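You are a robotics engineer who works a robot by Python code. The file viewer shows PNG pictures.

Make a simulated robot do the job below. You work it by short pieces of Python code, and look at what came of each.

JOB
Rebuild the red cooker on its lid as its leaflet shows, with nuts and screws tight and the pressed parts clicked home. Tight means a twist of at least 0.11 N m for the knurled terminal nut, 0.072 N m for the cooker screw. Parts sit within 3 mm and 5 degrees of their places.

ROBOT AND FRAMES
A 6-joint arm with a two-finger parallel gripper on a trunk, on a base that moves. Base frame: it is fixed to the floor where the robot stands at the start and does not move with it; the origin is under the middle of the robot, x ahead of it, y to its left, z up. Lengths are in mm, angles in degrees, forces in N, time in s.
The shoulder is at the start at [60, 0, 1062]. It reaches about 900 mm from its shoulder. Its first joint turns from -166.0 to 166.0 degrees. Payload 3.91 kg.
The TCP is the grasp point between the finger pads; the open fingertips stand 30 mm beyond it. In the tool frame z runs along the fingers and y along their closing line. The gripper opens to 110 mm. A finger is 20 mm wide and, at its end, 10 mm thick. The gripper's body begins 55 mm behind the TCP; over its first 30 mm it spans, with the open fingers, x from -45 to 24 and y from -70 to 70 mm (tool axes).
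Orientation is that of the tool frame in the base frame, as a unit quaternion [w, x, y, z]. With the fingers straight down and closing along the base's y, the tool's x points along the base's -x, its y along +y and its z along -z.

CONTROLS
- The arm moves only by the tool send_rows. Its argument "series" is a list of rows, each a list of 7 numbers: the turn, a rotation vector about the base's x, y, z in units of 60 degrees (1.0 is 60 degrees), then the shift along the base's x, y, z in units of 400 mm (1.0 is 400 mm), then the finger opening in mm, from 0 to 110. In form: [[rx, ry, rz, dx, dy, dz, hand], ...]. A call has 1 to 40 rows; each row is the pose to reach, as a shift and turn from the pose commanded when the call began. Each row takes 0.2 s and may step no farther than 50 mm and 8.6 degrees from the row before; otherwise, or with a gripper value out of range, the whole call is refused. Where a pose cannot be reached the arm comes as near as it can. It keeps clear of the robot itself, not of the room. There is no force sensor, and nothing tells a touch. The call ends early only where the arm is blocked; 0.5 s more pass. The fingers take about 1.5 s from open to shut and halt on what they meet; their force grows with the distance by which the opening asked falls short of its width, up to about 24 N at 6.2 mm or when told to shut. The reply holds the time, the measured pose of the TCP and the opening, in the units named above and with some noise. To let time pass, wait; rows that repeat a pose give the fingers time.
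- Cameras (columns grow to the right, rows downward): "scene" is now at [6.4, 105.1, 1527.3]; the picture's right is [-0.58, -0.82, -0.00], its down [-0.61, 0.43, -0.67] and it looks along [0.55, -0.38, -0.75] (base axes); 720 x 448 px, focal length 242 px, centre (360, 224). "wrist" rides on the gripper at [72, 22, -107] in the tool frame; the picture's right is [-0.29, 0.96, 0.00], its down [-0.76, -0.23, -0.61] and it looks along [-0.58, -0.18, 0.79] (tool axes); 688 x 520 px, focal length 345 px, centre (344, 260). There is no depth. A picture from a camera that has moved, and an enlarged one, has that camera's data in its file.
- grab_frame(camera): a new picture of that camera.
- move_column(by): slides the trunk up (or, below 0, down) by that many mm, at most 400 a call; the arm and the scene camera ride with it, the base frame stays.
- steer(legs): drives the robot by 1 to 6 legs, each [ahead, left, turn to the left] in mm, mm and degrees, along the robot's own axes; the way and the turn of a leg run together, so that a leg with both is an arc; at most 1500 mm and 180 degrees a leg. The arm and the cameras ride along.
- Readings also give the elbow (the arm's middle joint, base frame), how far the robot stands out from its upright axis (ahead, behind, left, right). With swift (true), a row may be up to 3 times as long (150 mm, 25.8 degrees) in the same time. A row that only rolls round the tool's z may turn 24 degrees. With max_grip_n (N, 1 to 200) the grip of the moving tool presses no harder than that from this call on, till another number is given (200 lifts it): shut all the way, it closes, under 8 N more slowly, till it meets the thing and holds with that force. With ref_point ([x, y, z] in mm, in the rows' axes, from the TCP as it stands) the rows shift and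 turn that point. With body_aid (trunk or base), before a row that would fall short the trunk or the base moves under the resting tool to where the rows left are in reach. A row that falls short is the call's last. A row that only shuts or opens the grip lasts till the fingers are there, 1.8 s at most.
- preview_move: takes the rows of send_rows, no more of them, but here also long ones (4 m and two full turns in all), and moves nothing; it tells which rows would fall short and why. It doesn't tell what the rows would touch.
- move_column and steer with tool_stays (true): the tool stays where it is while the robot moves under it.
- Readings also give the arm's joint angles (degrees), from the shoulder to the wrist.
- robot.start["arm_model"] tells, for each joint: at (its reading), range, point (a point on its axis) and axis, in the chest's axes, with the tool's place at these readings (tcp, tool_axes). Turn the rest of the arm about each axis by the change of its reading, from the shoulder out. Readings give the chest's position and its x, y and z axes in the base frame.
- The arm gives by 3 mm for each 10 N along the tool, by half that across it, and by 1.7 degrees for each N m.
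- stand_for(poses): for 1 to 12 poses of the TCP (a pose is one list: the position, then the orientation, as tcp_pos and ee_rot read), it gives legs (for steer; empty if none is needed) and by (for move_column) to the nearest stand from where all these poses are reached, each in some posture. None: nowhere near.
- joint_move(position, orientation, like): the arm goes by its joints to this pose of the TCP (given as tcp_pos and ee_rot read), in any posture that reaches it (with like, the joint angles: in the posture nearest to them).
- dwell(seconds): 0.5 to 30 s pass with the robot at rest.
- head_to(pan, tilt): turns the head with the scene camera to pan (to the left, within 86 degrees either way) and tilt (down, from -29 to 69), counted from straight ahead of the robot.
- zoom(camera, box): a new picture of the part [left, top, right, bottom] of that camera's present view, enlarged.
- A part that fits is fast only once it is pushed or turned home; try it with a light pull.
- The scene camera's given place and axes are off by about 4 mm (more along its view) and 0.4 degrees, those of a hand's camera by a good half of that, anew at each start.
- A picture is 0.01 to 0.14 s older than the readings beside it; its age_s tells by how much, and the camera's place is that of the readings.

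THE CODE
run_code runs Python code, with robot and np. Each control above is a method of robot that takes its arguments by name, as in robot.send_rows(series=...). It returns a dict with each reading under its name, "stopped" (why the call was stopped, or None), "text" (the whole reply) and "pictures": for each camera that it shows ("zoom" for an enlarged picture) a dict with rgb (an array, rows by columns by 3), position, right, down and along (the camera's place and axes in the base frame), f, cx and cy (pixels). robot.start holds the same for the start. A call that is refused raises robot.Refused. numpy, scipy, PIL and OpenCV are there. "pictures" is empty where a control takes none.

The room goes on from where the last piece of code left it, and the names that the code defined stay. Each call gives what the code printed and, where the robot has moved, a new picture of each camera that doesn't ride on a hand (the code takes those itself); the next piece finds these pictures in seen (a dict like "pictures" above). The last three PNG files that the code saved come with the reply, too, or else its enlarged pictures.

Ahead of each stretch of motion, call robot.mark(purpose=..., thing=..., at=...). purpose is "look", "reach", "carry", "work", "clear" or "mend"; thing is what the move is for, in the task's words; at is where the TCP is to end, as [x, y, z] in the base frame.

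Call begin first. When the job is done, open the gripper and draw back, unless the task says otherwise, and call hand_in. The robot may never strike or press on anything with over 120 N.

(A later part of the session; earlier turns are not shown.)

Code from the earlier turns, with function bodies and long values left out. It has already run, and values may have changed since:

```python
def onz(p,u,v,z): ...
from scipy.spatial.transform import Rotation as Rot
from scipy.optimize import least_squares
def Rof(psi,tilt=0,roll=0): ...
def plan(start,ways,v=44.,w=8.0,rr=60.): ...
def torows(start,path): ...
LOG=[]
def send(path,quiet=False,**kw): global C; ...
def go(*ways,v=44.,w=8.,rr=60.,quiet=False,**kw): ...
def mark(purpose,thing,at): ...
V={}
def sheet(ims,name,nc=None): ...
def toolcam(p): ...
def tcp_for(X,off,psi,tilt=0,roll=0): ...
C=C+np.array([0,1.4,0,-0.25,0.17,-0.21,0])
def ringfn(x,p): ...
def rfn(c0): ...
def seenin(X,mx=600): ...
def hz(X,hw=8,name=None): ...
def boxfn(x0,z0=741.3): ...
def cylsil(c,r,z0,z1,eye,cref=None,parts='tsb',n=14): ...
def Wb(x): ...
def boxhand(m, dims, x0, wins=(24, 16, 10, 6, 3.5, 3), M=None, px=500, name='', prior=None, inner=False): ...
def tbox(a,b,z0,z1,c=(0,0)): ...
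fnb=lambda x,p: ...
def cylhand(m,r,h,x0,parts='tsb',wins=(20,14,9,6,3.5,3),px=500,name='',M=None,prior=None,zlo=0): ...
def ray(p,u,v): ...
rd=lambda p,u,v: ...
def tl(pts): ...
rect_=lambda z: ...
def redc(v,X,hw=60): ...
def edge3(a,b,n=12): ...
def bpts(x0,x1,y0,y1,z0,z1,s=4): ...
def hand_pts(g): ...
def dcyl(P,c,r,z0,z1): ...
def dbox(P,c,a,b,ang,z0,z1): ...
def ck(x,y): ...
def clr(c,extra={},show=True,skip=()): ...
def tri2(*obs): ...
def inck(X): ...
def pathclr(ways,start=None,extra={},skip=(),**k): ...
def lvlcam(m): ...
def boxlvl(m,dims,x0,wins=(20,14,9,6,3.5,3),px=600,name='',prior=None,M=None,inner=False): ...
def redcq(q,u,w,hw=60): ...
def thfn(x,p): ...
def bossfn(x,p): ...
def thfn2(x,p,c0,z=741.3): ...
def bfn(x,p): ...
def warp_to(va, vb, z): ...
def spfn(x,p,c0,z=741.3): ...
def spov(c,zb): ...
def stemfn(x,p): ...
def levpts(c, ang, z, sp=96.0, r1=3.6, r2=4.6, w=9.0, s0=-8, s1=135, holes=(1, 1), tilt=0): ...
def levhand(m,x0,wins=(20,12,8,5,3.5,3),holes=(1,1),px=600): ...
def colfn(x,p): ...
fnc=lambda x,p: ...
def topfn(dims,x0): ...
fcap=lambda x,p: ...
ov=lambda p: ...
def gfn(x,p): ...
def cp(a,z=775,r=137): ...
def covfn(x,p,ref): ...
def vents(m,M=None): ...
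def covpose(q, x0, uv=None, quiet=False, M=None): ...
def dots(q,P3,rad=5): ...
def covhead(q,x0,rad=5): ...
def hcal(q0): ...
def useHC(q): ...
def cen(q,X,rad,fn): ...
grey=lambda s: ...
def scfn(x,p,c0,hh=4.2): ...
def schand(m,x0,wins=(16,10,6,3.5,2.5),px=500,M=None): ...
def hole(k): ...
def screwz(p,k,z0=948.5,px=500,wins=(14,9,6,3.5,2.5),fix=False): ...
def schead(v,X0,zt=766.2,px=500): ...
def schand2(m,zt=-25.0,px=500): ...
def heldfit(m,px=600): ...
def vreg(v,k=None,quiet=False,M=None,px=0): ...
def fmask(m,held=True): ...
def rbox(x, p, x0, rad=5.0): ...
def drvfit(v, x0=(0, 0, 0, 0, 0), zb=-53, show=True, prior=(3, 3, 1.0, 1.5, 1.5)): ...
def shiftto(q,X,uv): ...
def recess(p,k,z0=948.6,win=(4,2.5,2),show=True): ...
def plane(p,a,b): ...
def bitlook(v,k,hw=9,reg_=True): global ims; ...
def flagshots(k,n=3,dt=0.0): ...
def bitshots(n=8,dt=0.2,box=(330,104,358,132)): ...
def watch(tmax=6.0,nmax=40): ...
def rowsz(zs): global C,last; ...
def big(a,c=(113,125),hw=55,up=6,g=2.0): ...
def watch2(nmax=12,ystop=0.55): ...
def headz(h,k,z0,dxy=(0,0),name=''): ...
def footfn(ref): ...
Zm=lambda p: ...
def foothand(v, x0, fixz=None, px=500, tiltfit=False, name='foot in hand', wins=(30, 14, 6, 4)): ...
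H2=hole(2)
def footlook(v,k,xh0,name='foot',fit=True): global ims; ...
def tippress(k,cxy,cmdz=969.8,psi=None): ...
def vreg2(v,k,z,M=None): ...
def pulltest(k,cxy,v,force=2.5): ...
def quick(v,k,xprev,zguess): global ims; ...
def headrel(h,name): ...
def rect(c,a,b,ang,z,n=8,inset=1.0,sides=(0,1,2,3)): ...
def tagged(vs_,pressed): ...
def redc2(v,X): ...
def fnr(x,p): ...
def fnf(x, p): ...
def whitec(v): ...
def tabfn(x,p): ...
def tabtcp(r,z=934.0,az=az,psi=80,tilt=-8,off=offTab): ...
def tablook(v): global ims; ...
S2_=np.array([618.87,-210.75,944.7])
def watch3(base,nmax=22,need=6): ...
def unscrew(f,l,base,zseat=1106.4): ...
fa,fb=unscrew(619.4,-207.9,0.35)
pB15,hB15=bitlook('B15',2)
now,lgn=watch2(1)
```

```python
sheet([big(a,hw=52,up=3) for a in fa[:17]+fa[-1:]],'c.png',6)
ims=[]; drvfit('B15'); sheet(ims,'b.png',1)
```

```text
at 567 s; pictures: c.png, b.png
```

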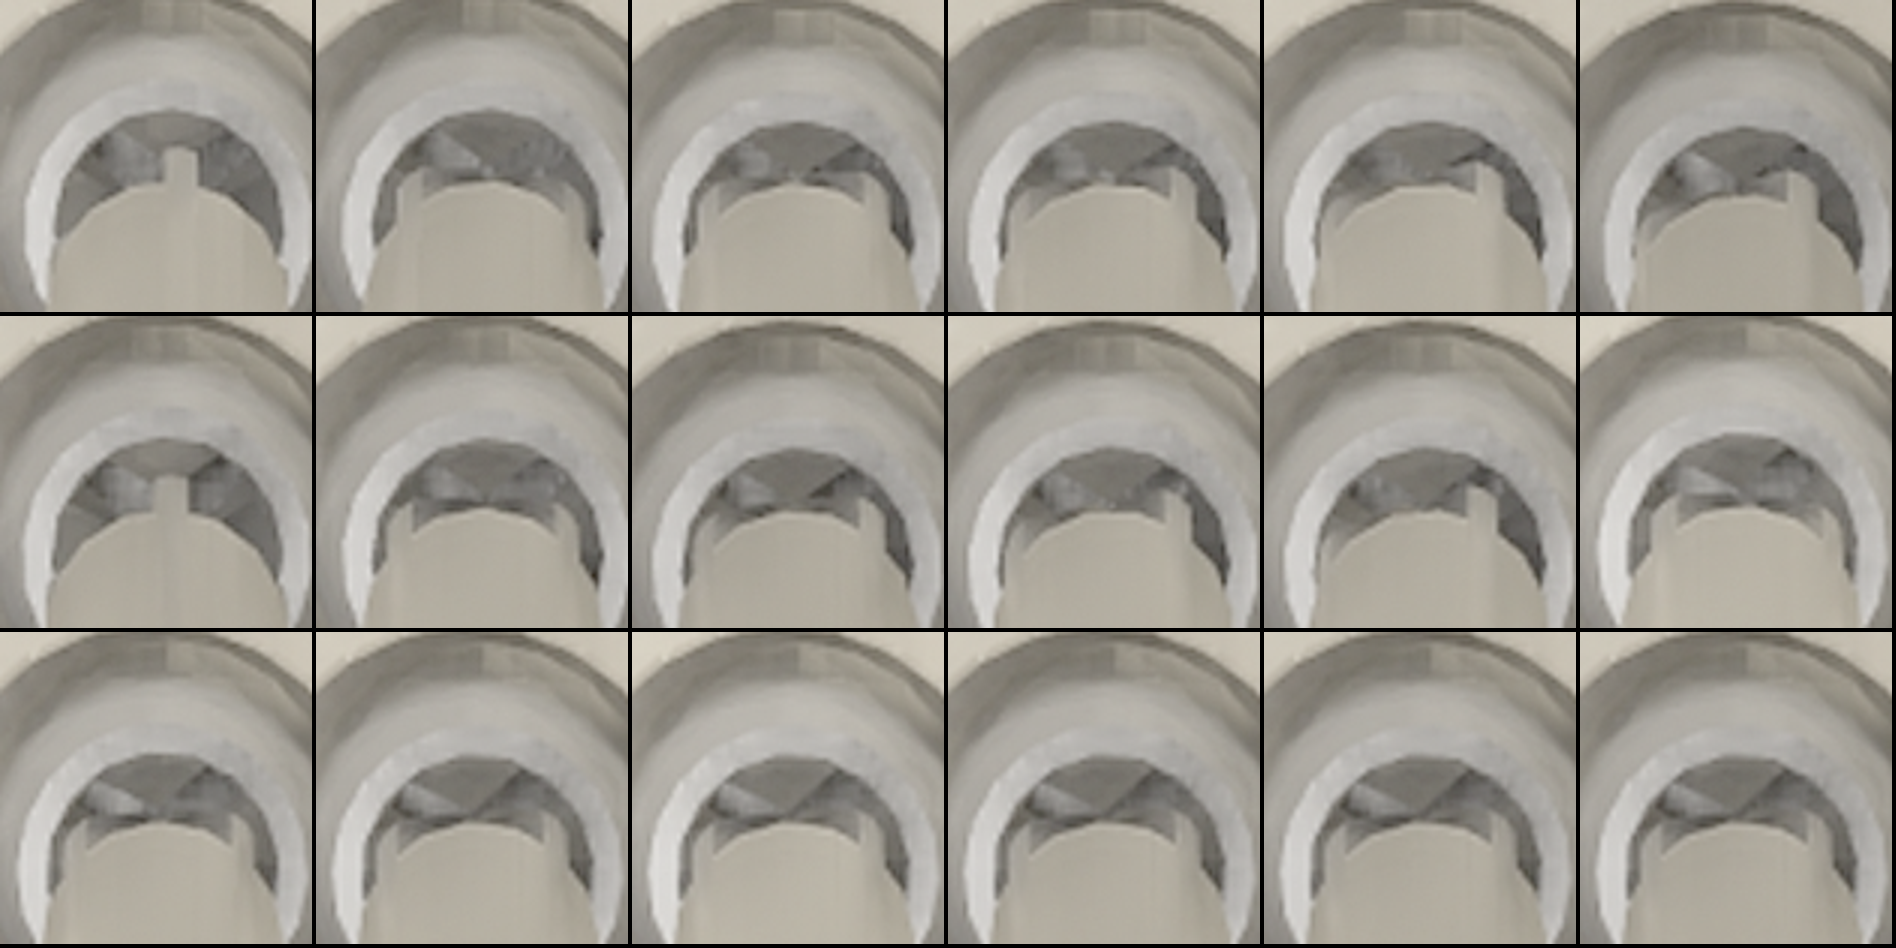

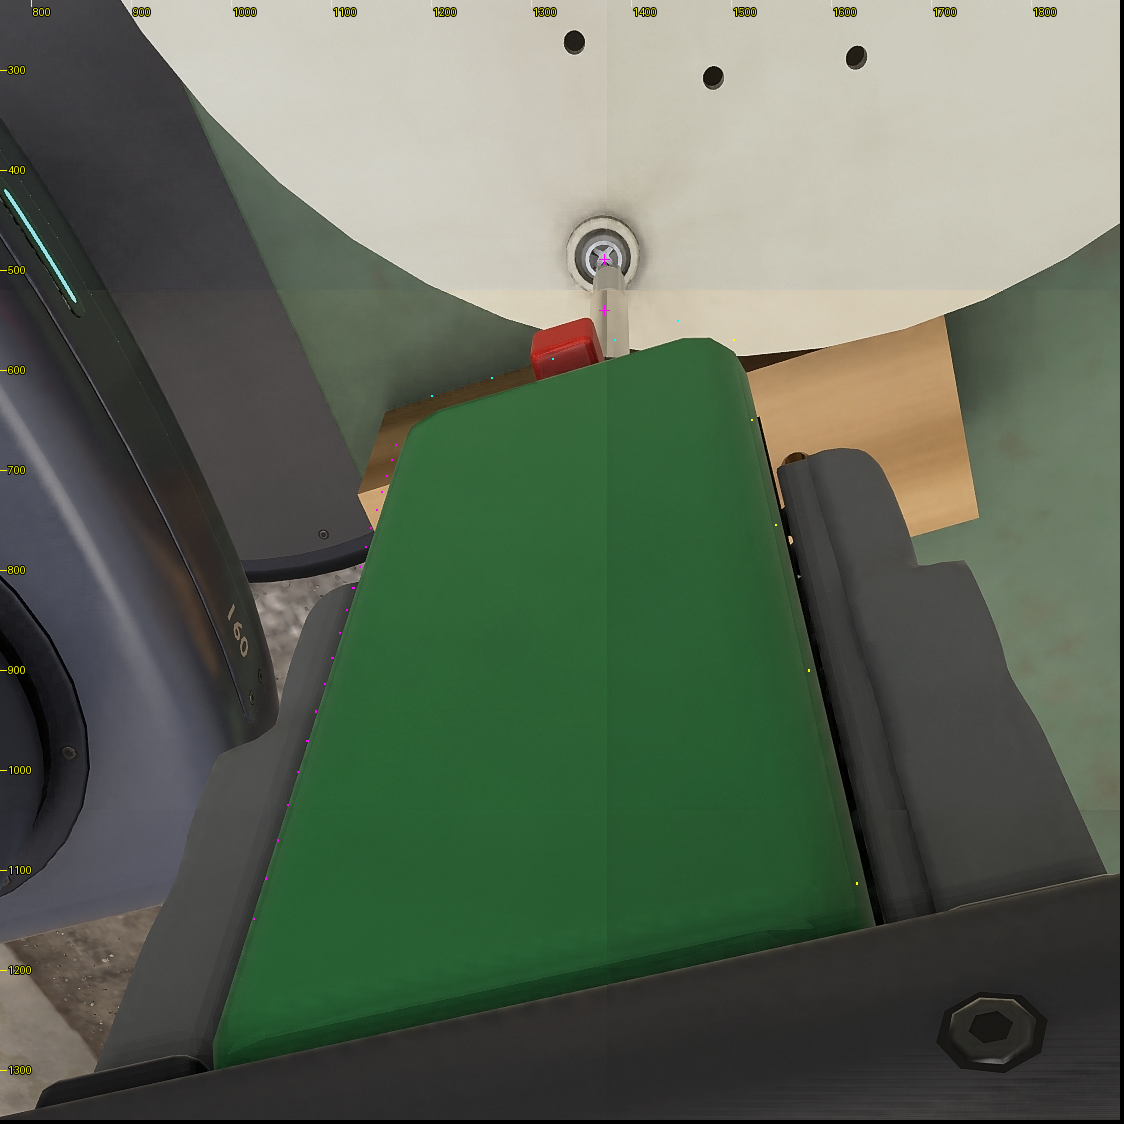

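```python
def resync(tcp_true,rot_meas,bias=(-0.4,-0.6,-0.7),rot0=(0.11,0.05,0.15)):
    Rt=Rot.from_rotvec(np.radians(np.array(rot_meas)-rot0)).as_matrix()@Rof(*C[3:6])
    s=least_squares(lambda a:Rot.from_matrix(Rof(*a)@Rt.T).as_rotvec(),C[3:6]); C[3:6]=s.x; C[:3]=np.array(tcp_true)-bias; print('C',np.round(C,2))
resync(pB15['tcp'],pB15['rot'])
print(np.round(np.array(plan(C,[dict(z=1112,psi=90.8,tilt=0,roll=0,v=4)])),2))
offT=np.array([-3.3,0.2,164.3])
pt=toolcam(V['B15']); print(onz(pt,1378.3,496.5+3.3,-164.3))
```

```text
C [ 620.96 -207.14 1118.07   90.45    0.04    0.14   30.  ]
[[ 620.96 -207.14 1117.31   90.49    0.03    0.12   30.  ]
 [ 620.96 -207.14 1115.03   90.62    0.02    0.07   30.  ]
 [ 620.96 -207.14 1112.76   90.76    0.      0.02   30.  ]
 [ 620.96 -207.14 1112.     90.8     0.      0.     30.  ]]
[  -3.25   -0.01 -164.3 ]
at 567 s; pictures: none, as the robot has not moved
```

```python
go(dict(f=619.3,l=-207.2,z=1111,psi=90.8,tilt=0,roll=0,v=4))
pB16,hB16=bitlook('B16',2); now,lgn=watch2(1); print(np.round(lgn,2)); base=lgn[0,3]
e=(pB16['tcp']+pB16['R']@offT-S2_)[:2]; print(e)
if np.abs(e).max()<1.3:
    go(dict(f=C[0]-0.6*e[0],l=C[1]-0.6*e[1],z=1108,v=3),dict(z=1104,v=2.5),rr=0.3)
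    fa,ys,ok=watch3(base,36); print(np.round(ys,2),ok)
    if not ok: go(dict(z=1106.6,v=3))
    sheet([big(a,hw=52,up=3) for a in fa[::2][:18]],'c.png',6)
```

```text
t 567.5 cmd [ 619.3 -207.2 1111.    90.8    0.     0.    30. ] | err [-0.55 -0.76  0.7 ] rot [-0.14  0.22 -0.46] | w 41.9 | j [-15.0, -2.4, 0.0, 106.1, 0.0, 76.5, 104.9] | trunk 88.0 | stop None
B16 tcp [ 618.56 -207.78 1110.03] true-cmd [-0.74 -0.58 -0.97] rot [ 0.13  0.2  -0.19] vents 12 collar 0 0.00 rim 66 0.49
tip [ 618.23 -210.7   945.72] vs hole [-0.46 -0.04  5.02]
[[ 0.   -0.21  0.36 -0.39 -2.05 -1.03 -0.9   0.04]]
[-0.64  0.05]
t 568.8 cmd [ 619.68 -207.23 1104.     90.8     0.      0.     30.  ] | err [ 0.32 -0.76  1.9 ] rot [-0.16 -0.04 -0.46] | w 41.9 | j [-14.9, -2.2, 0.0, 106.8, -0.1, 75.4, 104.9] | trunk 88.0 | stop None
[-0.35 -0.35 -0.35 -0.35 -0.35 -0.35] True
at 569 s; pictures: scene, a.png, c.png
```

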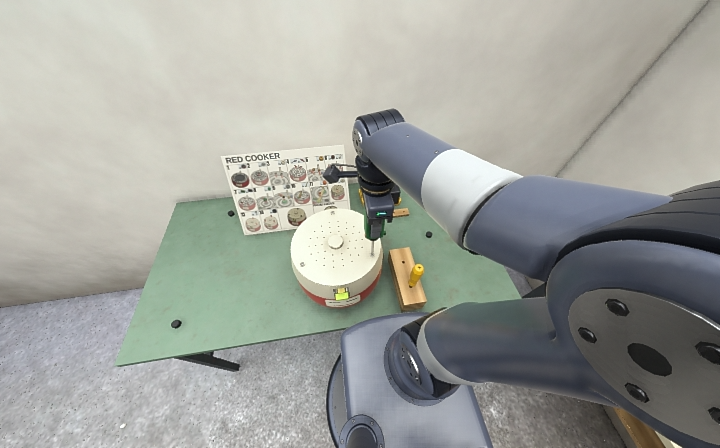

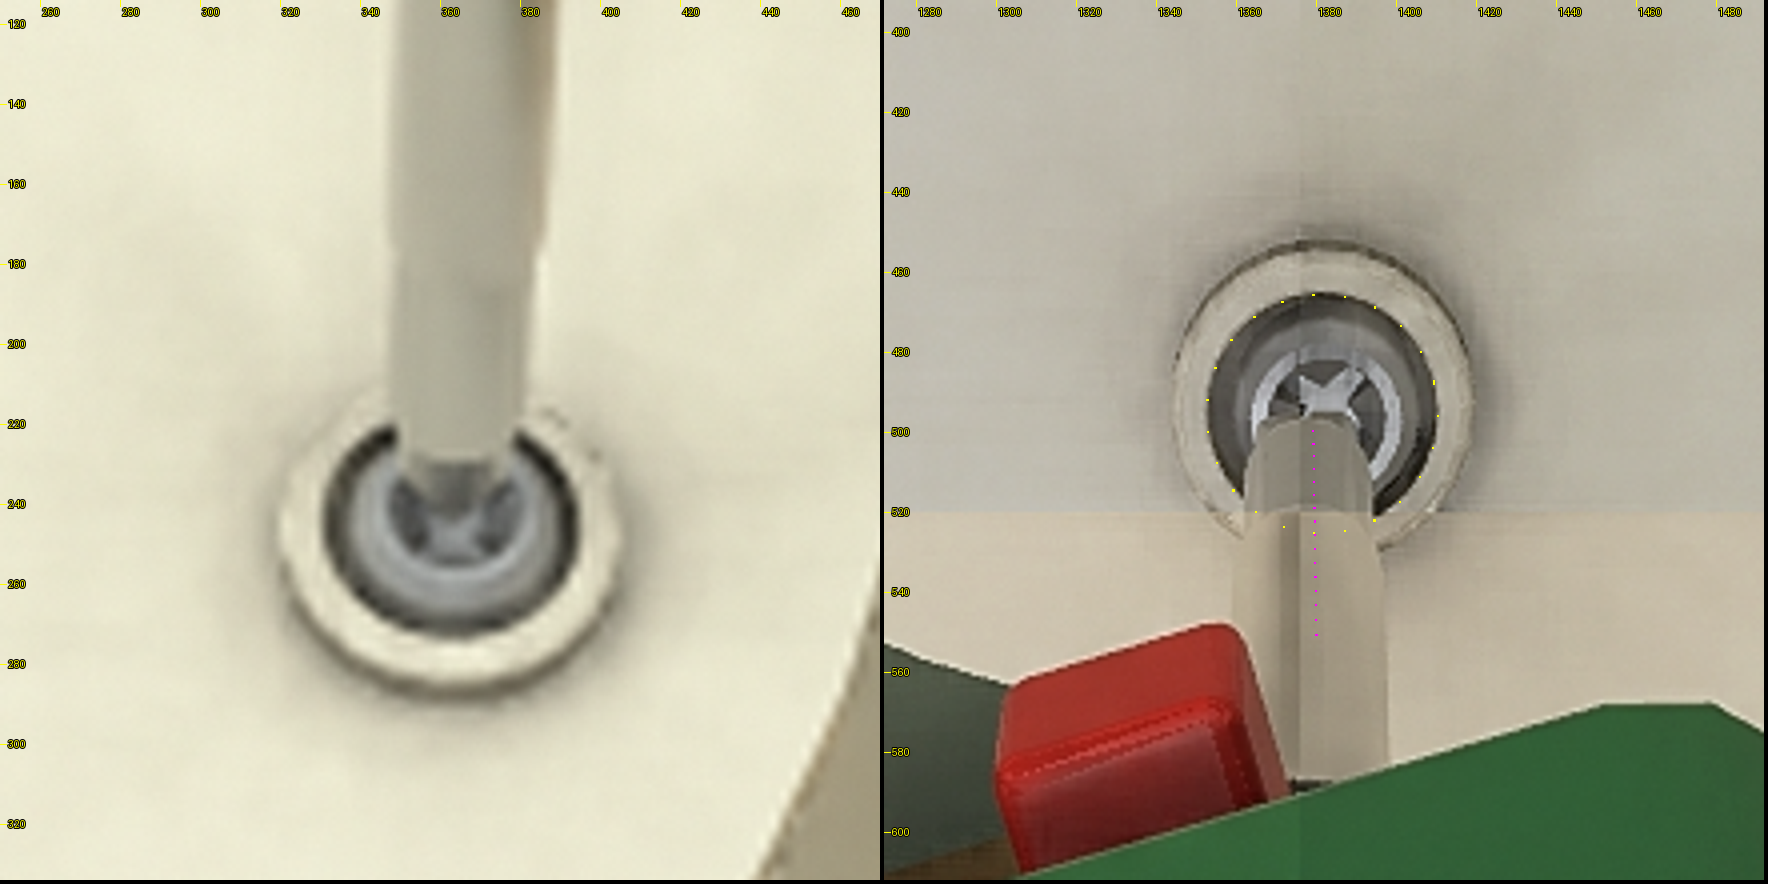

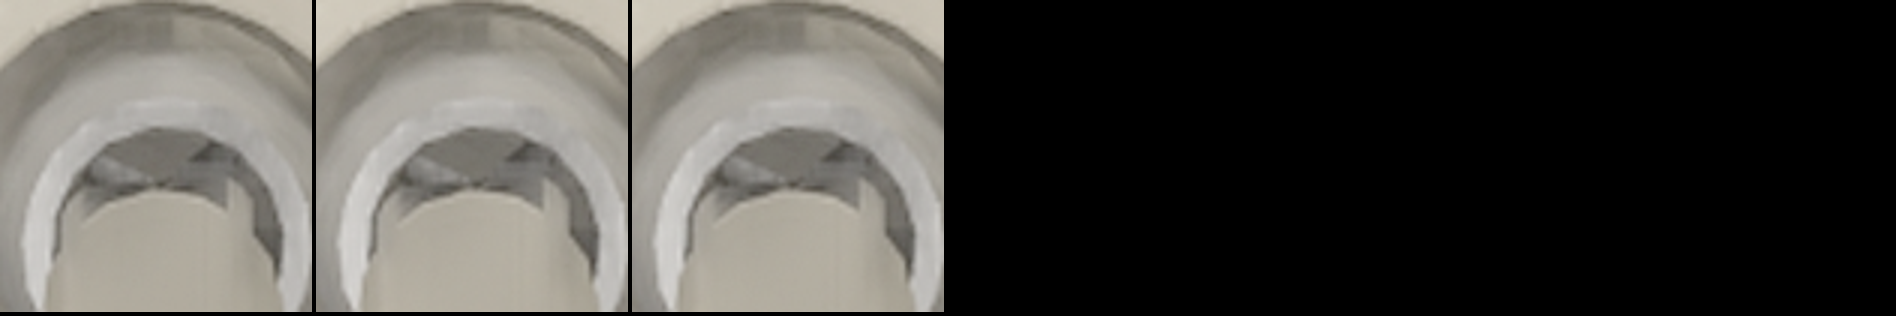

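```python
pB17,hB17=bitlook('B17',2)
s_=C.copy(); s_[3]+=0.35; print(torows(C,[s_]))
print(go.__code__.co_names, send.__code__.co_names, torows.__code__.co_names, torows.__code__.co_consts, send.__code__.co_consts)
```

```text
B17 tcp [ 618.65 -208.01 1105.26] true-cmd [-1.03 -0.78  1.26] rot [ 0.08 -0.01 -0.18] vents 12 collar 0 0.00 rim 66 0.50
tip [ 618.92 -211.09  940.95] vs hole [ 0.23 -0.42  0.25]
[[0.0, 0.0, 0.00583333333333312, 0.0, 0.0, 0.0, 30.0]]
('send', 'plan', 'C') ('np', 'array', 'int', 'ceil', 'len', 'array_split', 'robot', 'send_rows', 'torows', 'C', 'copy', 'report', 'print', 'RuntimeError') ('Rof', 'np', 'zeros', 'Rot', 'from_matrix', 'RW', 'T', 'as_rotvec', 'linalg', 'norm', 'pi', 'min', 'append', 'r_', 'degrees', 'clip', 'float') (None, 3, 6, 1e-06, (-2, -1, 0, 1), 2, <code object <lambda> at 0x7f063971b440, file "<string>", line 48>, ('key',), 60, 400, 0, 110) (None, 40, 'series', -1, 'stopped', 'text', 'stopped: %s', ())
at 569 s; pictures: a.png
```

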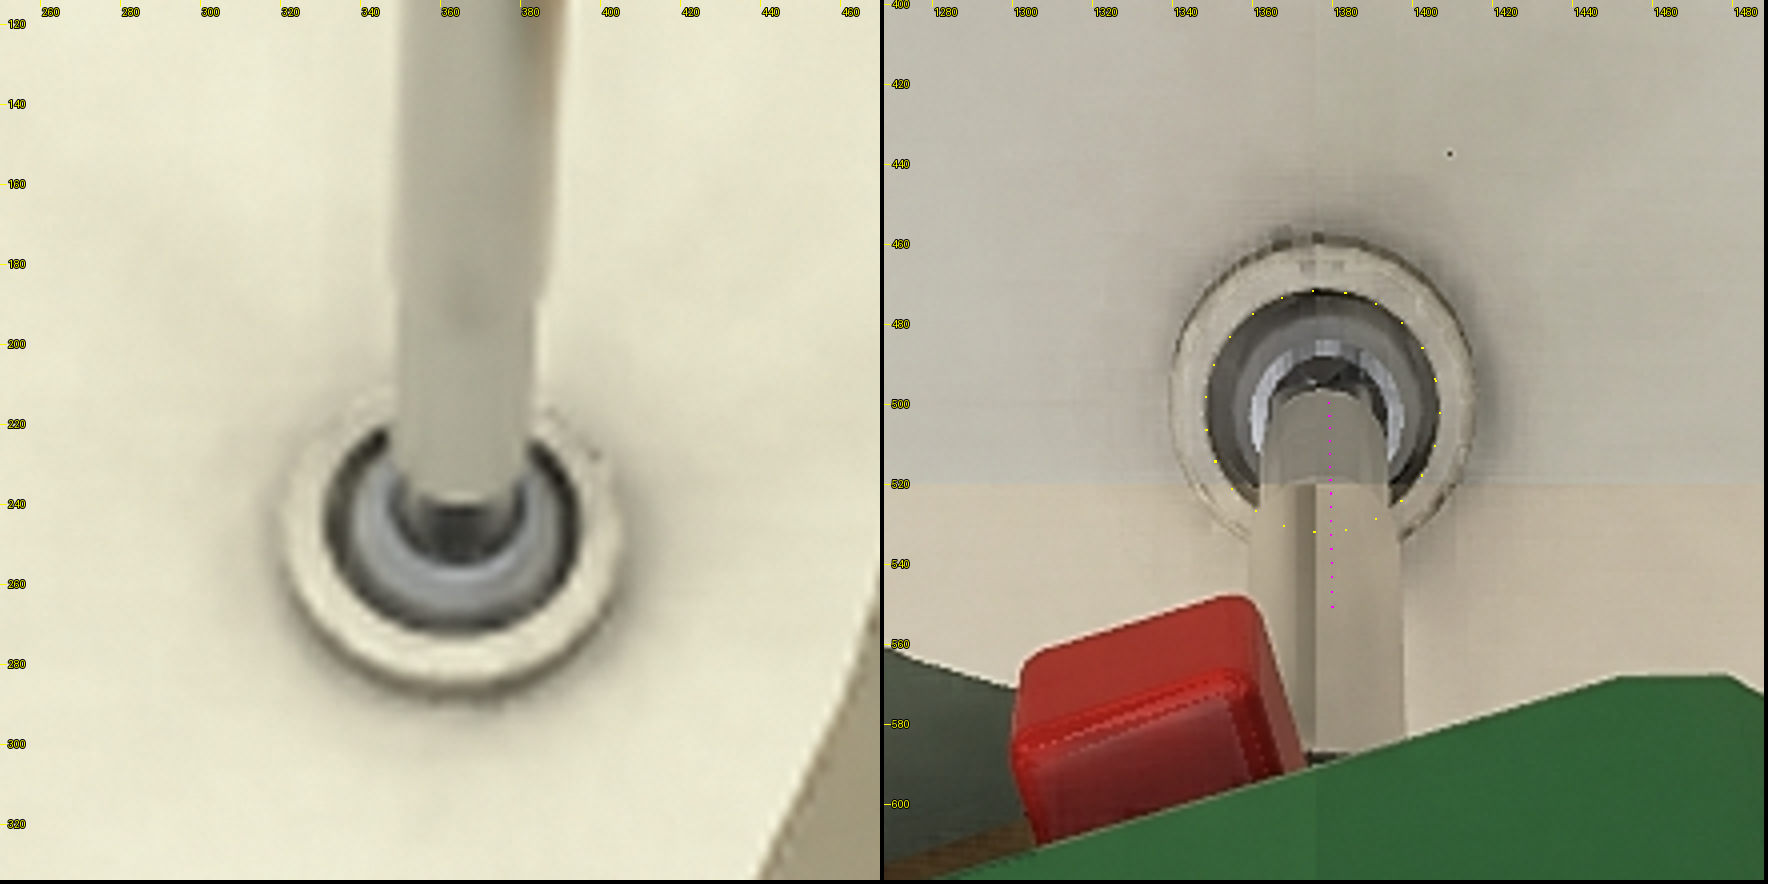

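```python
base=-0.37
go(dict(z=1102.6,v=2))
fa,ys,ok=watch3(base,34,need=7); print(np.round(ys,2),ok)
if not ok: go(dict(z=1105.6,v=3))
now,lgn=watch2(1); print(np.round(lgn,2))
sheet([big(a,hw=52,up=3) for a in fa[::2][:17]+now],'c.png',6)
```

```text
t 569.3 cmd [ 619.68 -207.23 1102.6    90.8     0.      0.     30.  ] | err [-0.36  0.35  3.  ] rot [-0.33 -0.33 -0.77] | w 41.9 | j [-15.2, -2.4, 0.0, 107.0, -0.3, 75.3, 105.5] | trunk 88.0 | stop None
[-0.75 -0.52 -0.16 -0.12 -0.14 -0.27 -0.61 -0.79 -0.79 -0.79 -0.79 -0.79 -0.79 -0.79 -0.79 -0.79 -0.79 -0.79 -0.79 -0.79 -0.79 -0.79 -0.79 -0.79 -0.79 -0.79
 -0.79 -0.79 -0.79 -0.79 -0.79 -0.79 -0.79 -0.79] False
t 571.2 cmd [ 619.68 -207.23 1105.6    90.8     0.      0.     30.  ] | err [-0.59  1.02  4.  ] rot [-0.33 -0.33 -0.87] | w 41.9 | j [-15.4, -2.5, 0.0, 106.3, -0.4, 76.2, 105.8] | trunk 88.0 | stop None
[[ 0.   -0.38  0.01 -0.82 -1.97  0.58  3.78  0.03]]
at 571 s; pictures: scene, c.png
```

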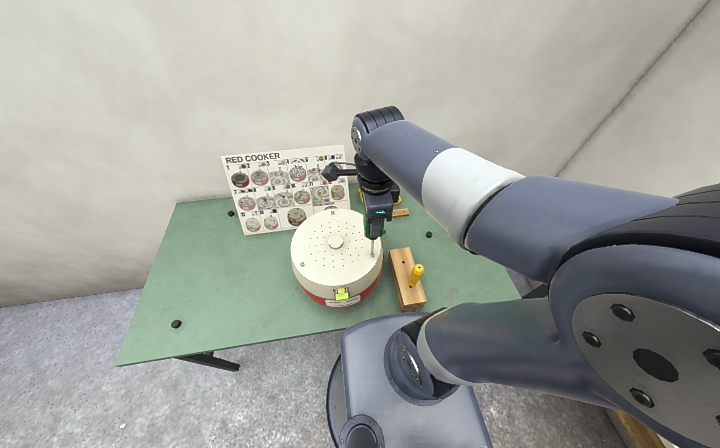

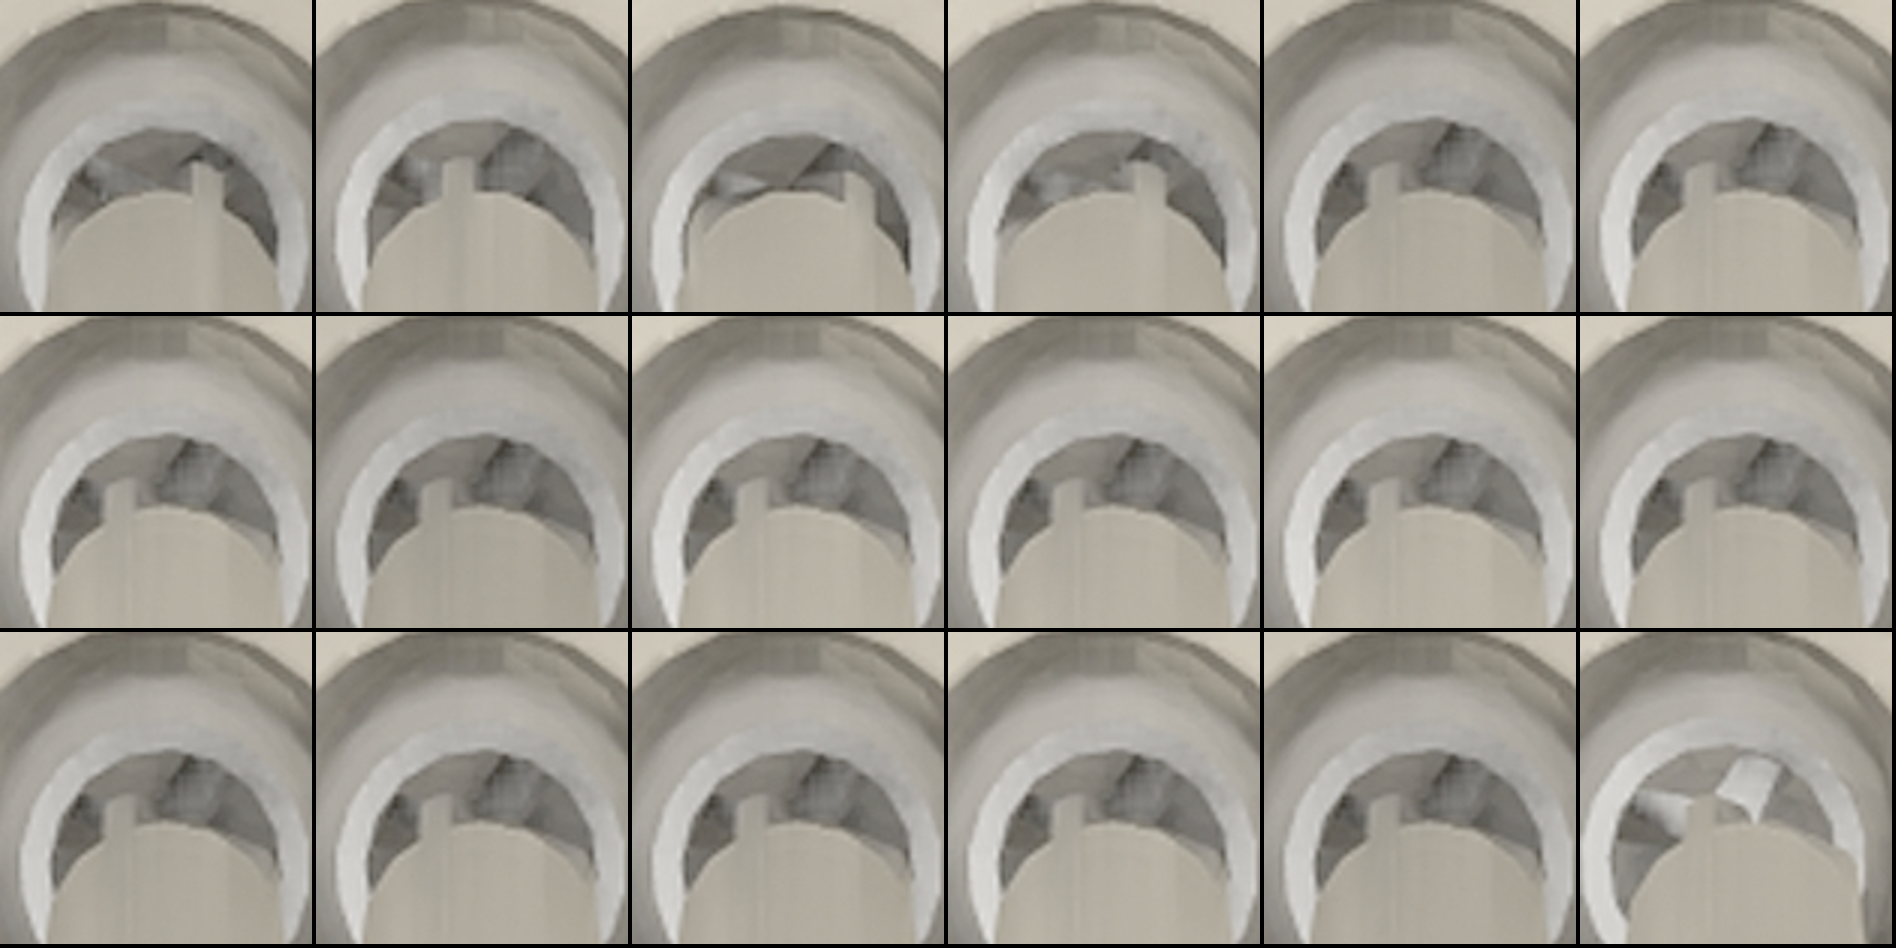

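```python
pB18,hB18=bitlook('B18',2)
resync(pB18['tcp'],pB18['rot'],bias=(-0.6,-0.6,-0.8))
def hold(sec):
    return send([C.copy() for i in range(int(round(sec/0.2)))])
go(dict(f=619.5,l=-207.2,z=1108,psi=90.8,tilt=0,roll=0,v=3),dict(z=1102.4,v=2.5),rr=0.3)
hold(3.6)
go(dict(z=1108.5,v=4))
pB19,hB19=bitlook('B19',2)
```

```text
B18 tcp [ 619.07 -207.05 1109.63] true-cmd [-0.61  0.18  4.03] rot [-0.02 -0.16 -0.5 ] vents 12 collar 0 0.00 rim 67 0.50
tip [ 619.74 -210.41  945.34] vs hole [1.05 0.25 4.64]
C [ 619.67 -206.45 1110.43   90.15   -0.13   -0.21   30.  ]
t 572.7 cmd [ 619.5 -207.2 1102.4   90.8    0.     0.    30. ] | err [-2.67 -1.4   3.3 ] rot [-0.12 -0.2  -1.03] | w 41.9 | j [-14.9, -2.3, 0.0, 106.9, -0.1, 75.3, 105.5] | trunk 88.0 | stop None
t 576.5 cmd [ 619.5 -207.2 1102.4   90.8    0.     0.    30. ] | err [-0.03 -1.29  7.  ] rot [-0.02 -0.26 -0.46] | w 41.9 | j [-14.8, -2.5, 0.0, 106.4, 0.0, 76.0, 104.6] | trunk 88.0 | stop None
t 577.7 cmd [ 619.5 -207.2 1108.5   90.8    0.     0.    30. ] | err [ 0.15 -0.75  0.9 ] rot [-0.16 -0.04 -0.36] | w 41.9 | j [-15.0, -2.5, 0.0, 106.4, -0.2, 76.1, 104.9] | trunk 88.0 | stop None
B19 tcp [ 618.76 -207.99 1109.24] true-cmd [-0.74 -0.79  0.74] rot [ 0.05 -0.12  0.05] vents 12 collar 0 0.00 rim 67 0.49
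tip [ 619.37 -211.15  944.93] vs hole [ 0.67 -0.48  4.23]
at 580 s; pictures: scene, a.png
```

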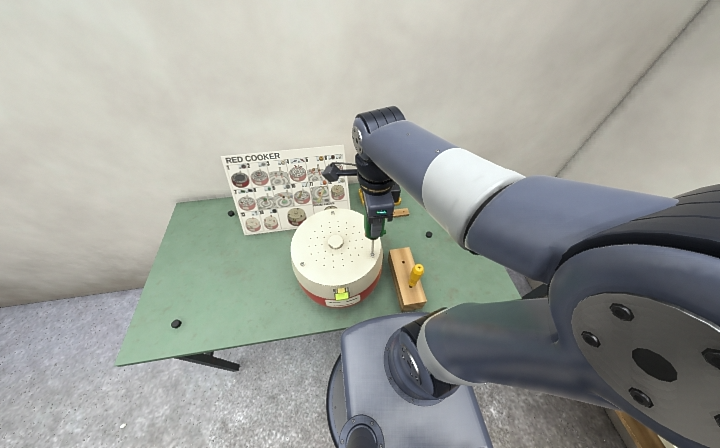

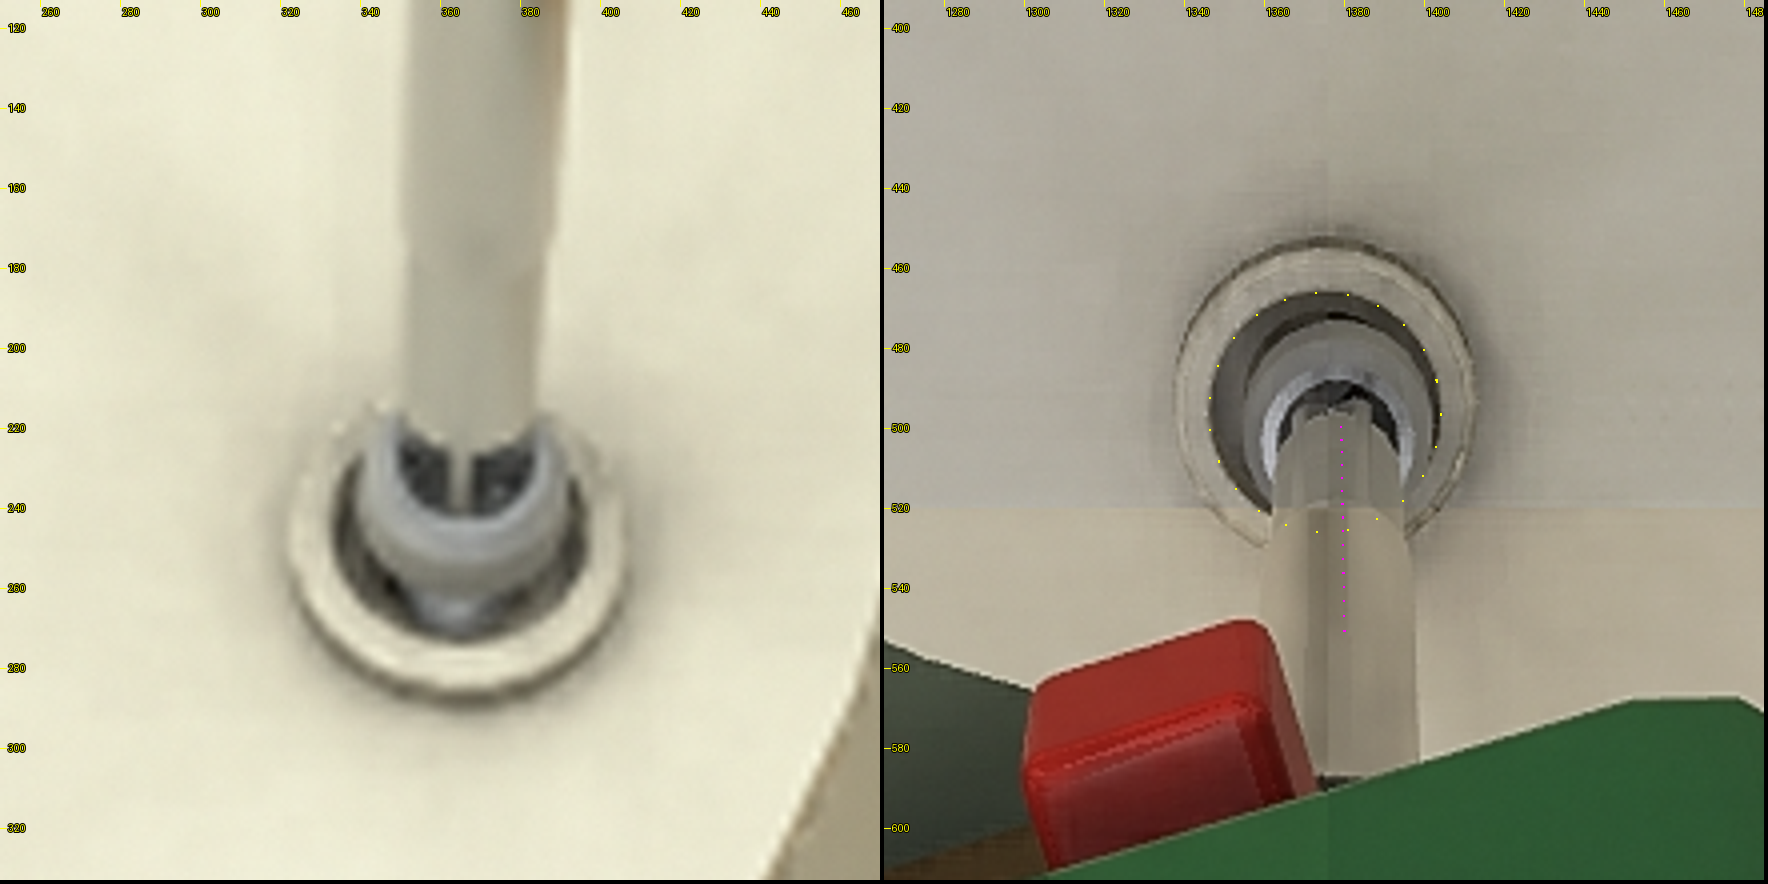

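```python
offT=np.array([-3.25,0.1,164.3])
H1=hole(1); tg=tcp_for([H1[0],H1[1],951.5],offT,90.8)+[0,0.6,0.8]; print(tg)
mark('mend','cooker screw',tg)
go(dict(z=1124,v=10),dict(z=1136,v=20),dict(f=tg[0],l=tg[1],z=1136),dict(z=tg[2],v=12),rr=14)
pB20,hB20=bitlook('B20',1)
h2_=hz([H2[0],H2[1],946],hw=9); ims=[]; headz(h2_,2,948.6,name='2 out'); sheet(ims,'b.png',1)
```

```text
[ 615.63  -16.57 1116.6 ]
t 582.6 cmd [ 615.63  -16.57 1116.6    90.8     0.      0.     30.  ] | err [-1.29  1.2  -1.9 ] rot [-0.06 -0.1  -0.36] | w 41.9 | j [-45.3, 12.3, 0.0, 90.5, -0.1, 77.1, 135.1] | trunk 88.0 | stop None
B20 tcp [ 613.92  -14.85 1113.93] true-cmd [-1.71  1.72 -2.67] rot [-0.21  0.01  0.08] vents 17 collar 0 0.00 rim 104 0.26
tip [614.03 -18.71 949.64] vs hole [-1.74  1.72  8.94]
collar [ 618.86 -211.74] inl 42/42 med 0.28
2 out recess [948.9   0.5] inl 39/39 med 0.45
at 583 s; pictures: scene, a.png, b.png
```

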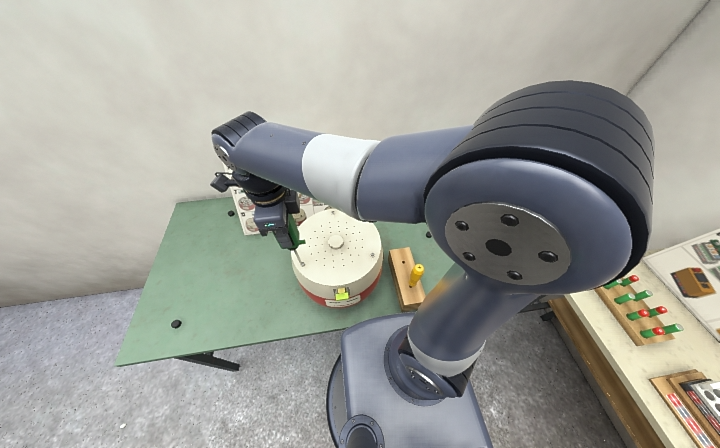

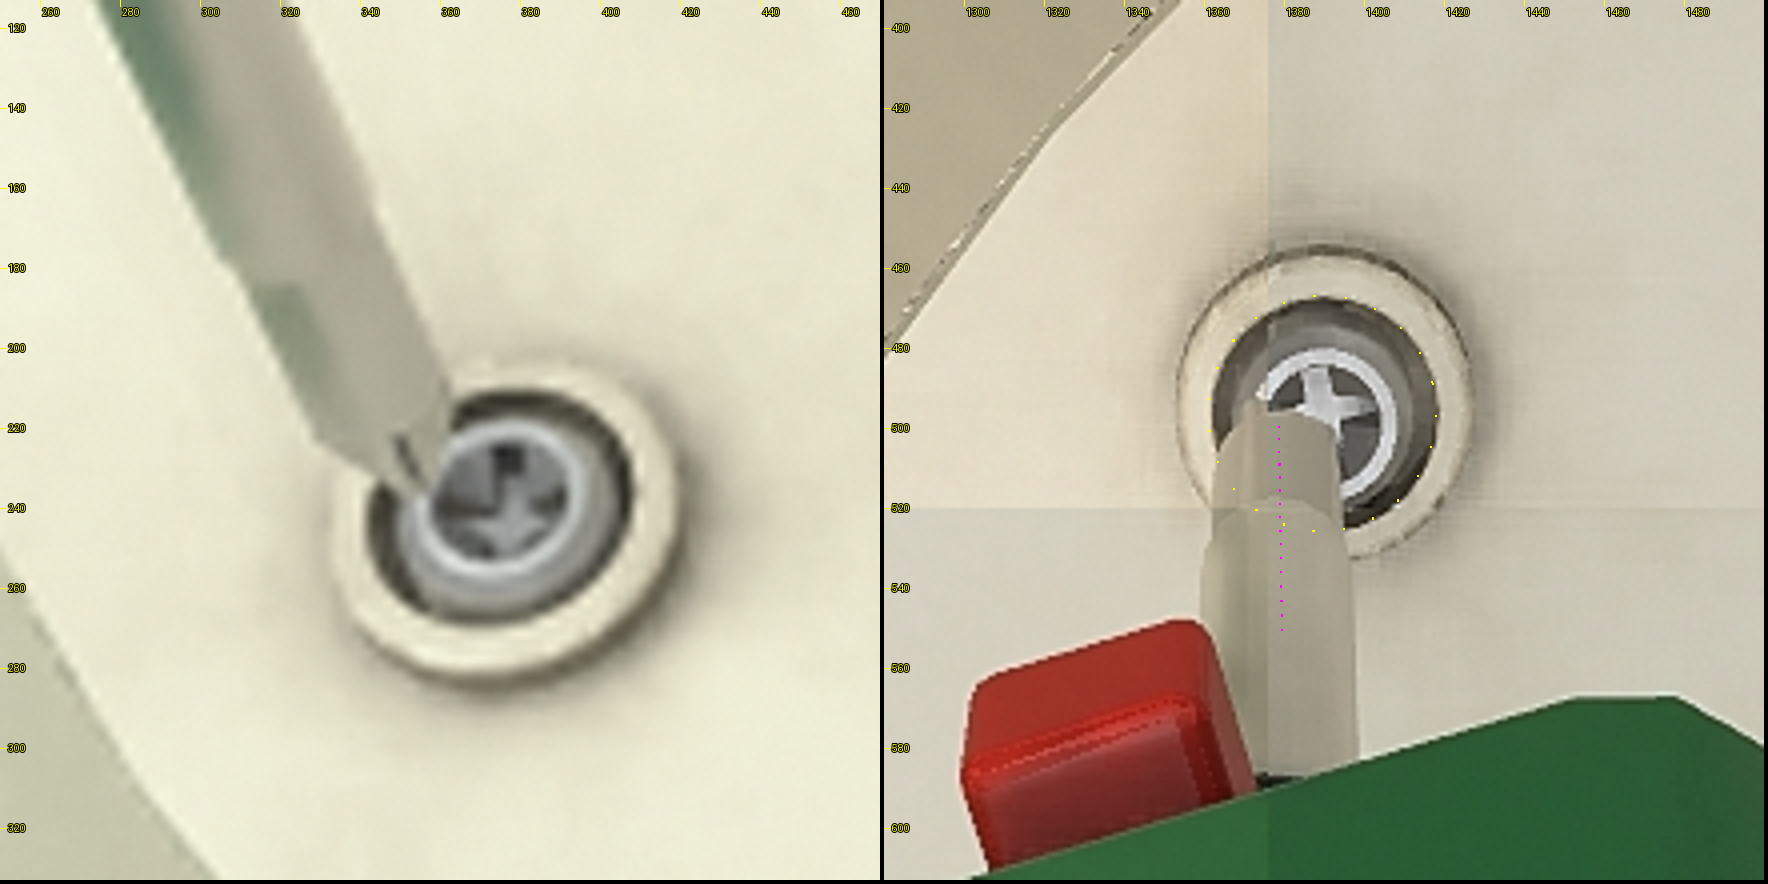

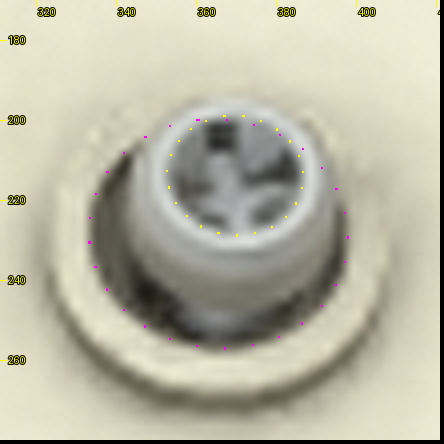

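```python
S1_=np.array([615.73,-20.55,944.6])
tgt=S1_+[0,0,1.6]-pB20['R']@offT-0.6*(pB20['tcp']-C[:3]); print(tgt)
go(dict(f=tgt[0],l=tgt[1],z=tgt[2],v=3))
pB21,hB21=bitlook('B21',1)
```

```text
[ 616.64  -17.73 1112.09]
t 583.5 cmd [ 616.64  -17.73 1112.09   90.8     0.      0.     30.  ] | err [-0.76  0.22 -0.89] rot [-0.26  0.02 -0.36] | w 41.9 | j [-44.9, 12.3, 0.0, 91.0, -0.1, 76.7, 134.7] | trunk 88.0 | stop None
B21 tcp [ 615.17  -17.29 1111.14] true-cmd [-1.47  0.44 -0.95] rot [-0.27  0.08  0.08] vents 17 collar 0 0.00 rim 105 0.29
tip [615.1  -21.32 946.86] vs hole [-0.67 -0.9   6.16]
at 584 s; pictures: scene, a.png
```

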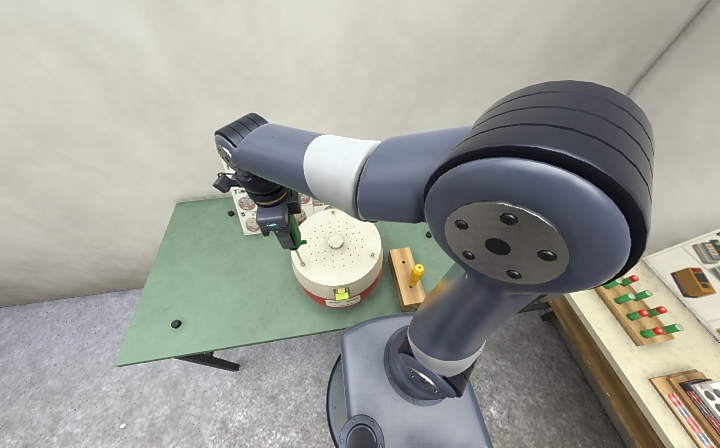

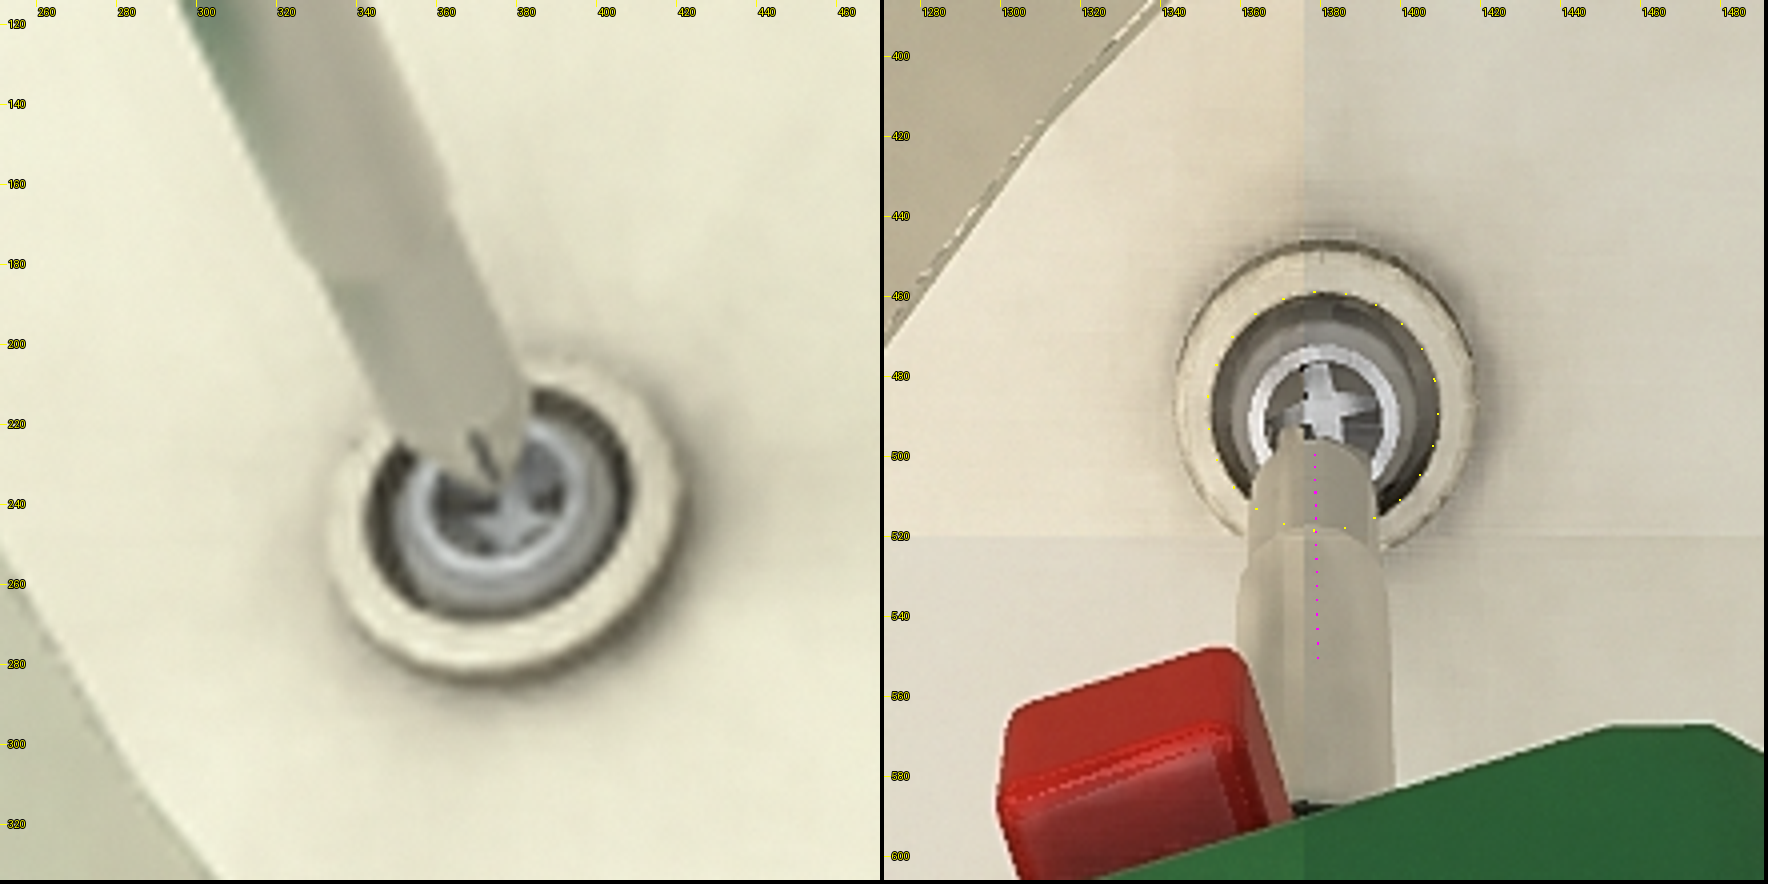

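```python
def runout(f,l,nmax=7):
    go(dict(f=f,l=l,z=1108,v=2.5),dict(z=1102.3,v=2.5),rr=0.3)
    done=False
    for i in range(nmax):
        hold(1.6); dz=LOG[-1][1][2]-C[2]
        if dz>6.0: done=True; break
    if done: go(dict(z=1105.3,v=0.5)); print('z at the end',LOG[-1][1][2])
    go(dict(z=1118,v=5)); return done
print(runout(617.1,-17.2))
pB22,hB22=bitlook('B22',1); ims=[]; headz(hB22,1,948.4,name='1 out')
```

```text
t 584.8 cmd [ 617.1  -17.2 1102.3   90.8    0.     0.    30. ] | err [-1.1   0.54  4.  ] rot [-0.28 -0.24 -0.46] | w 41.9 | j [-45.1, 12.9, 0.0, 91.4, -0.4, 75.8, 135.0] | trunk 88.0 | stop None
t 586.1 cmd [ 617.1  -17.2 1102.3   90.8    0.     0.    30. ] | err [-1.14  0.63  4.1 ] rot [-0.37 -0.18 -0.97] | w 41.9 | j [-45.1, 12.8, 0.0, 91.4, -0.4, 75.9, 135.7] | trunk 88.0 | stop stopped in row 5: the arm was blocked; the commanded pose is now the measured one
time: 586.1
tcp_pos: [541.3, -294.4, 1106.4]
ee_rot: [0.003, 0.853, 0.521, -0.002]
gripper_width: 41.9
joint angles: [-45.1, 12.8, 0.0, 91.4, -0.4, 75.9, 135.7]
elbow: [238.1, -396.9, 1422.3]
joints allow a turn about the tool's z of: [30.0, -300.0]
trunk travel left (down, up): [-502.0, 88.0]
robot x, y, heading: [136.4, -386.6, -26.5]
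stands out: [378.0, 296.0, 362.0, 296.0]
chest position: [137.0, -383.0, 1061.9]
chest axes: [[0.8934, -0.4493, -0.0002], [0.4493, 0.8934, -0.0009], [0.0006, 0.0007, 1.0]]
head pan, tilt: [-8.1, 54.0]
stopped in row 5: the arm was blocked; the commanded pose is now the measured one
Traceback (most recent call last):
  File "code328", line 9, in <module>
    print(runout(617.1,-17.2))
          ~~~~~~^^^^^^^^^^^^^
  File "code328", line 5, in runout
    hold(1.6); dz=LOG[-1][1][2]-C[2]
    ~~~~^^^^^
  File "code325", line 4, in hold
    return send([C.copy() for i in range(int(round(sec/0.2)))])
RuntimeError: stopped: stopped in row 5: the arm was blocked; the commanded pose is now the measured one
at 586 s; pictures: scene
```

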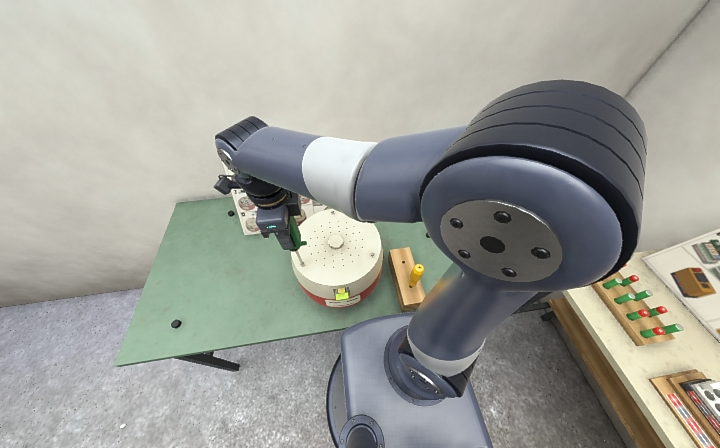

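```python
pB22,hB22=bitlook('B22',1)
now,lgn=watch2(1); print(np.round(lgn,2)); sheet([big(now[0],hw=52,up=5)],'b.png',1)
```

```text
B22 tcp [ 615.47  -16.49 1106.18] true-cmd [-1.63  0.71  3.88] rot [-0.48 -0.05 -0.69] vents 17 collar 0 0.00 rim 105 0.42
tip [615.7  -21.12 941.91] vs hole [-0.07 -0.7   1.21]
[[ 0.   -0.35  0.03 -0.91 -3.84 -0.08  3.85  0.04]]
at 586 s; pictures: a.png, b.png
```

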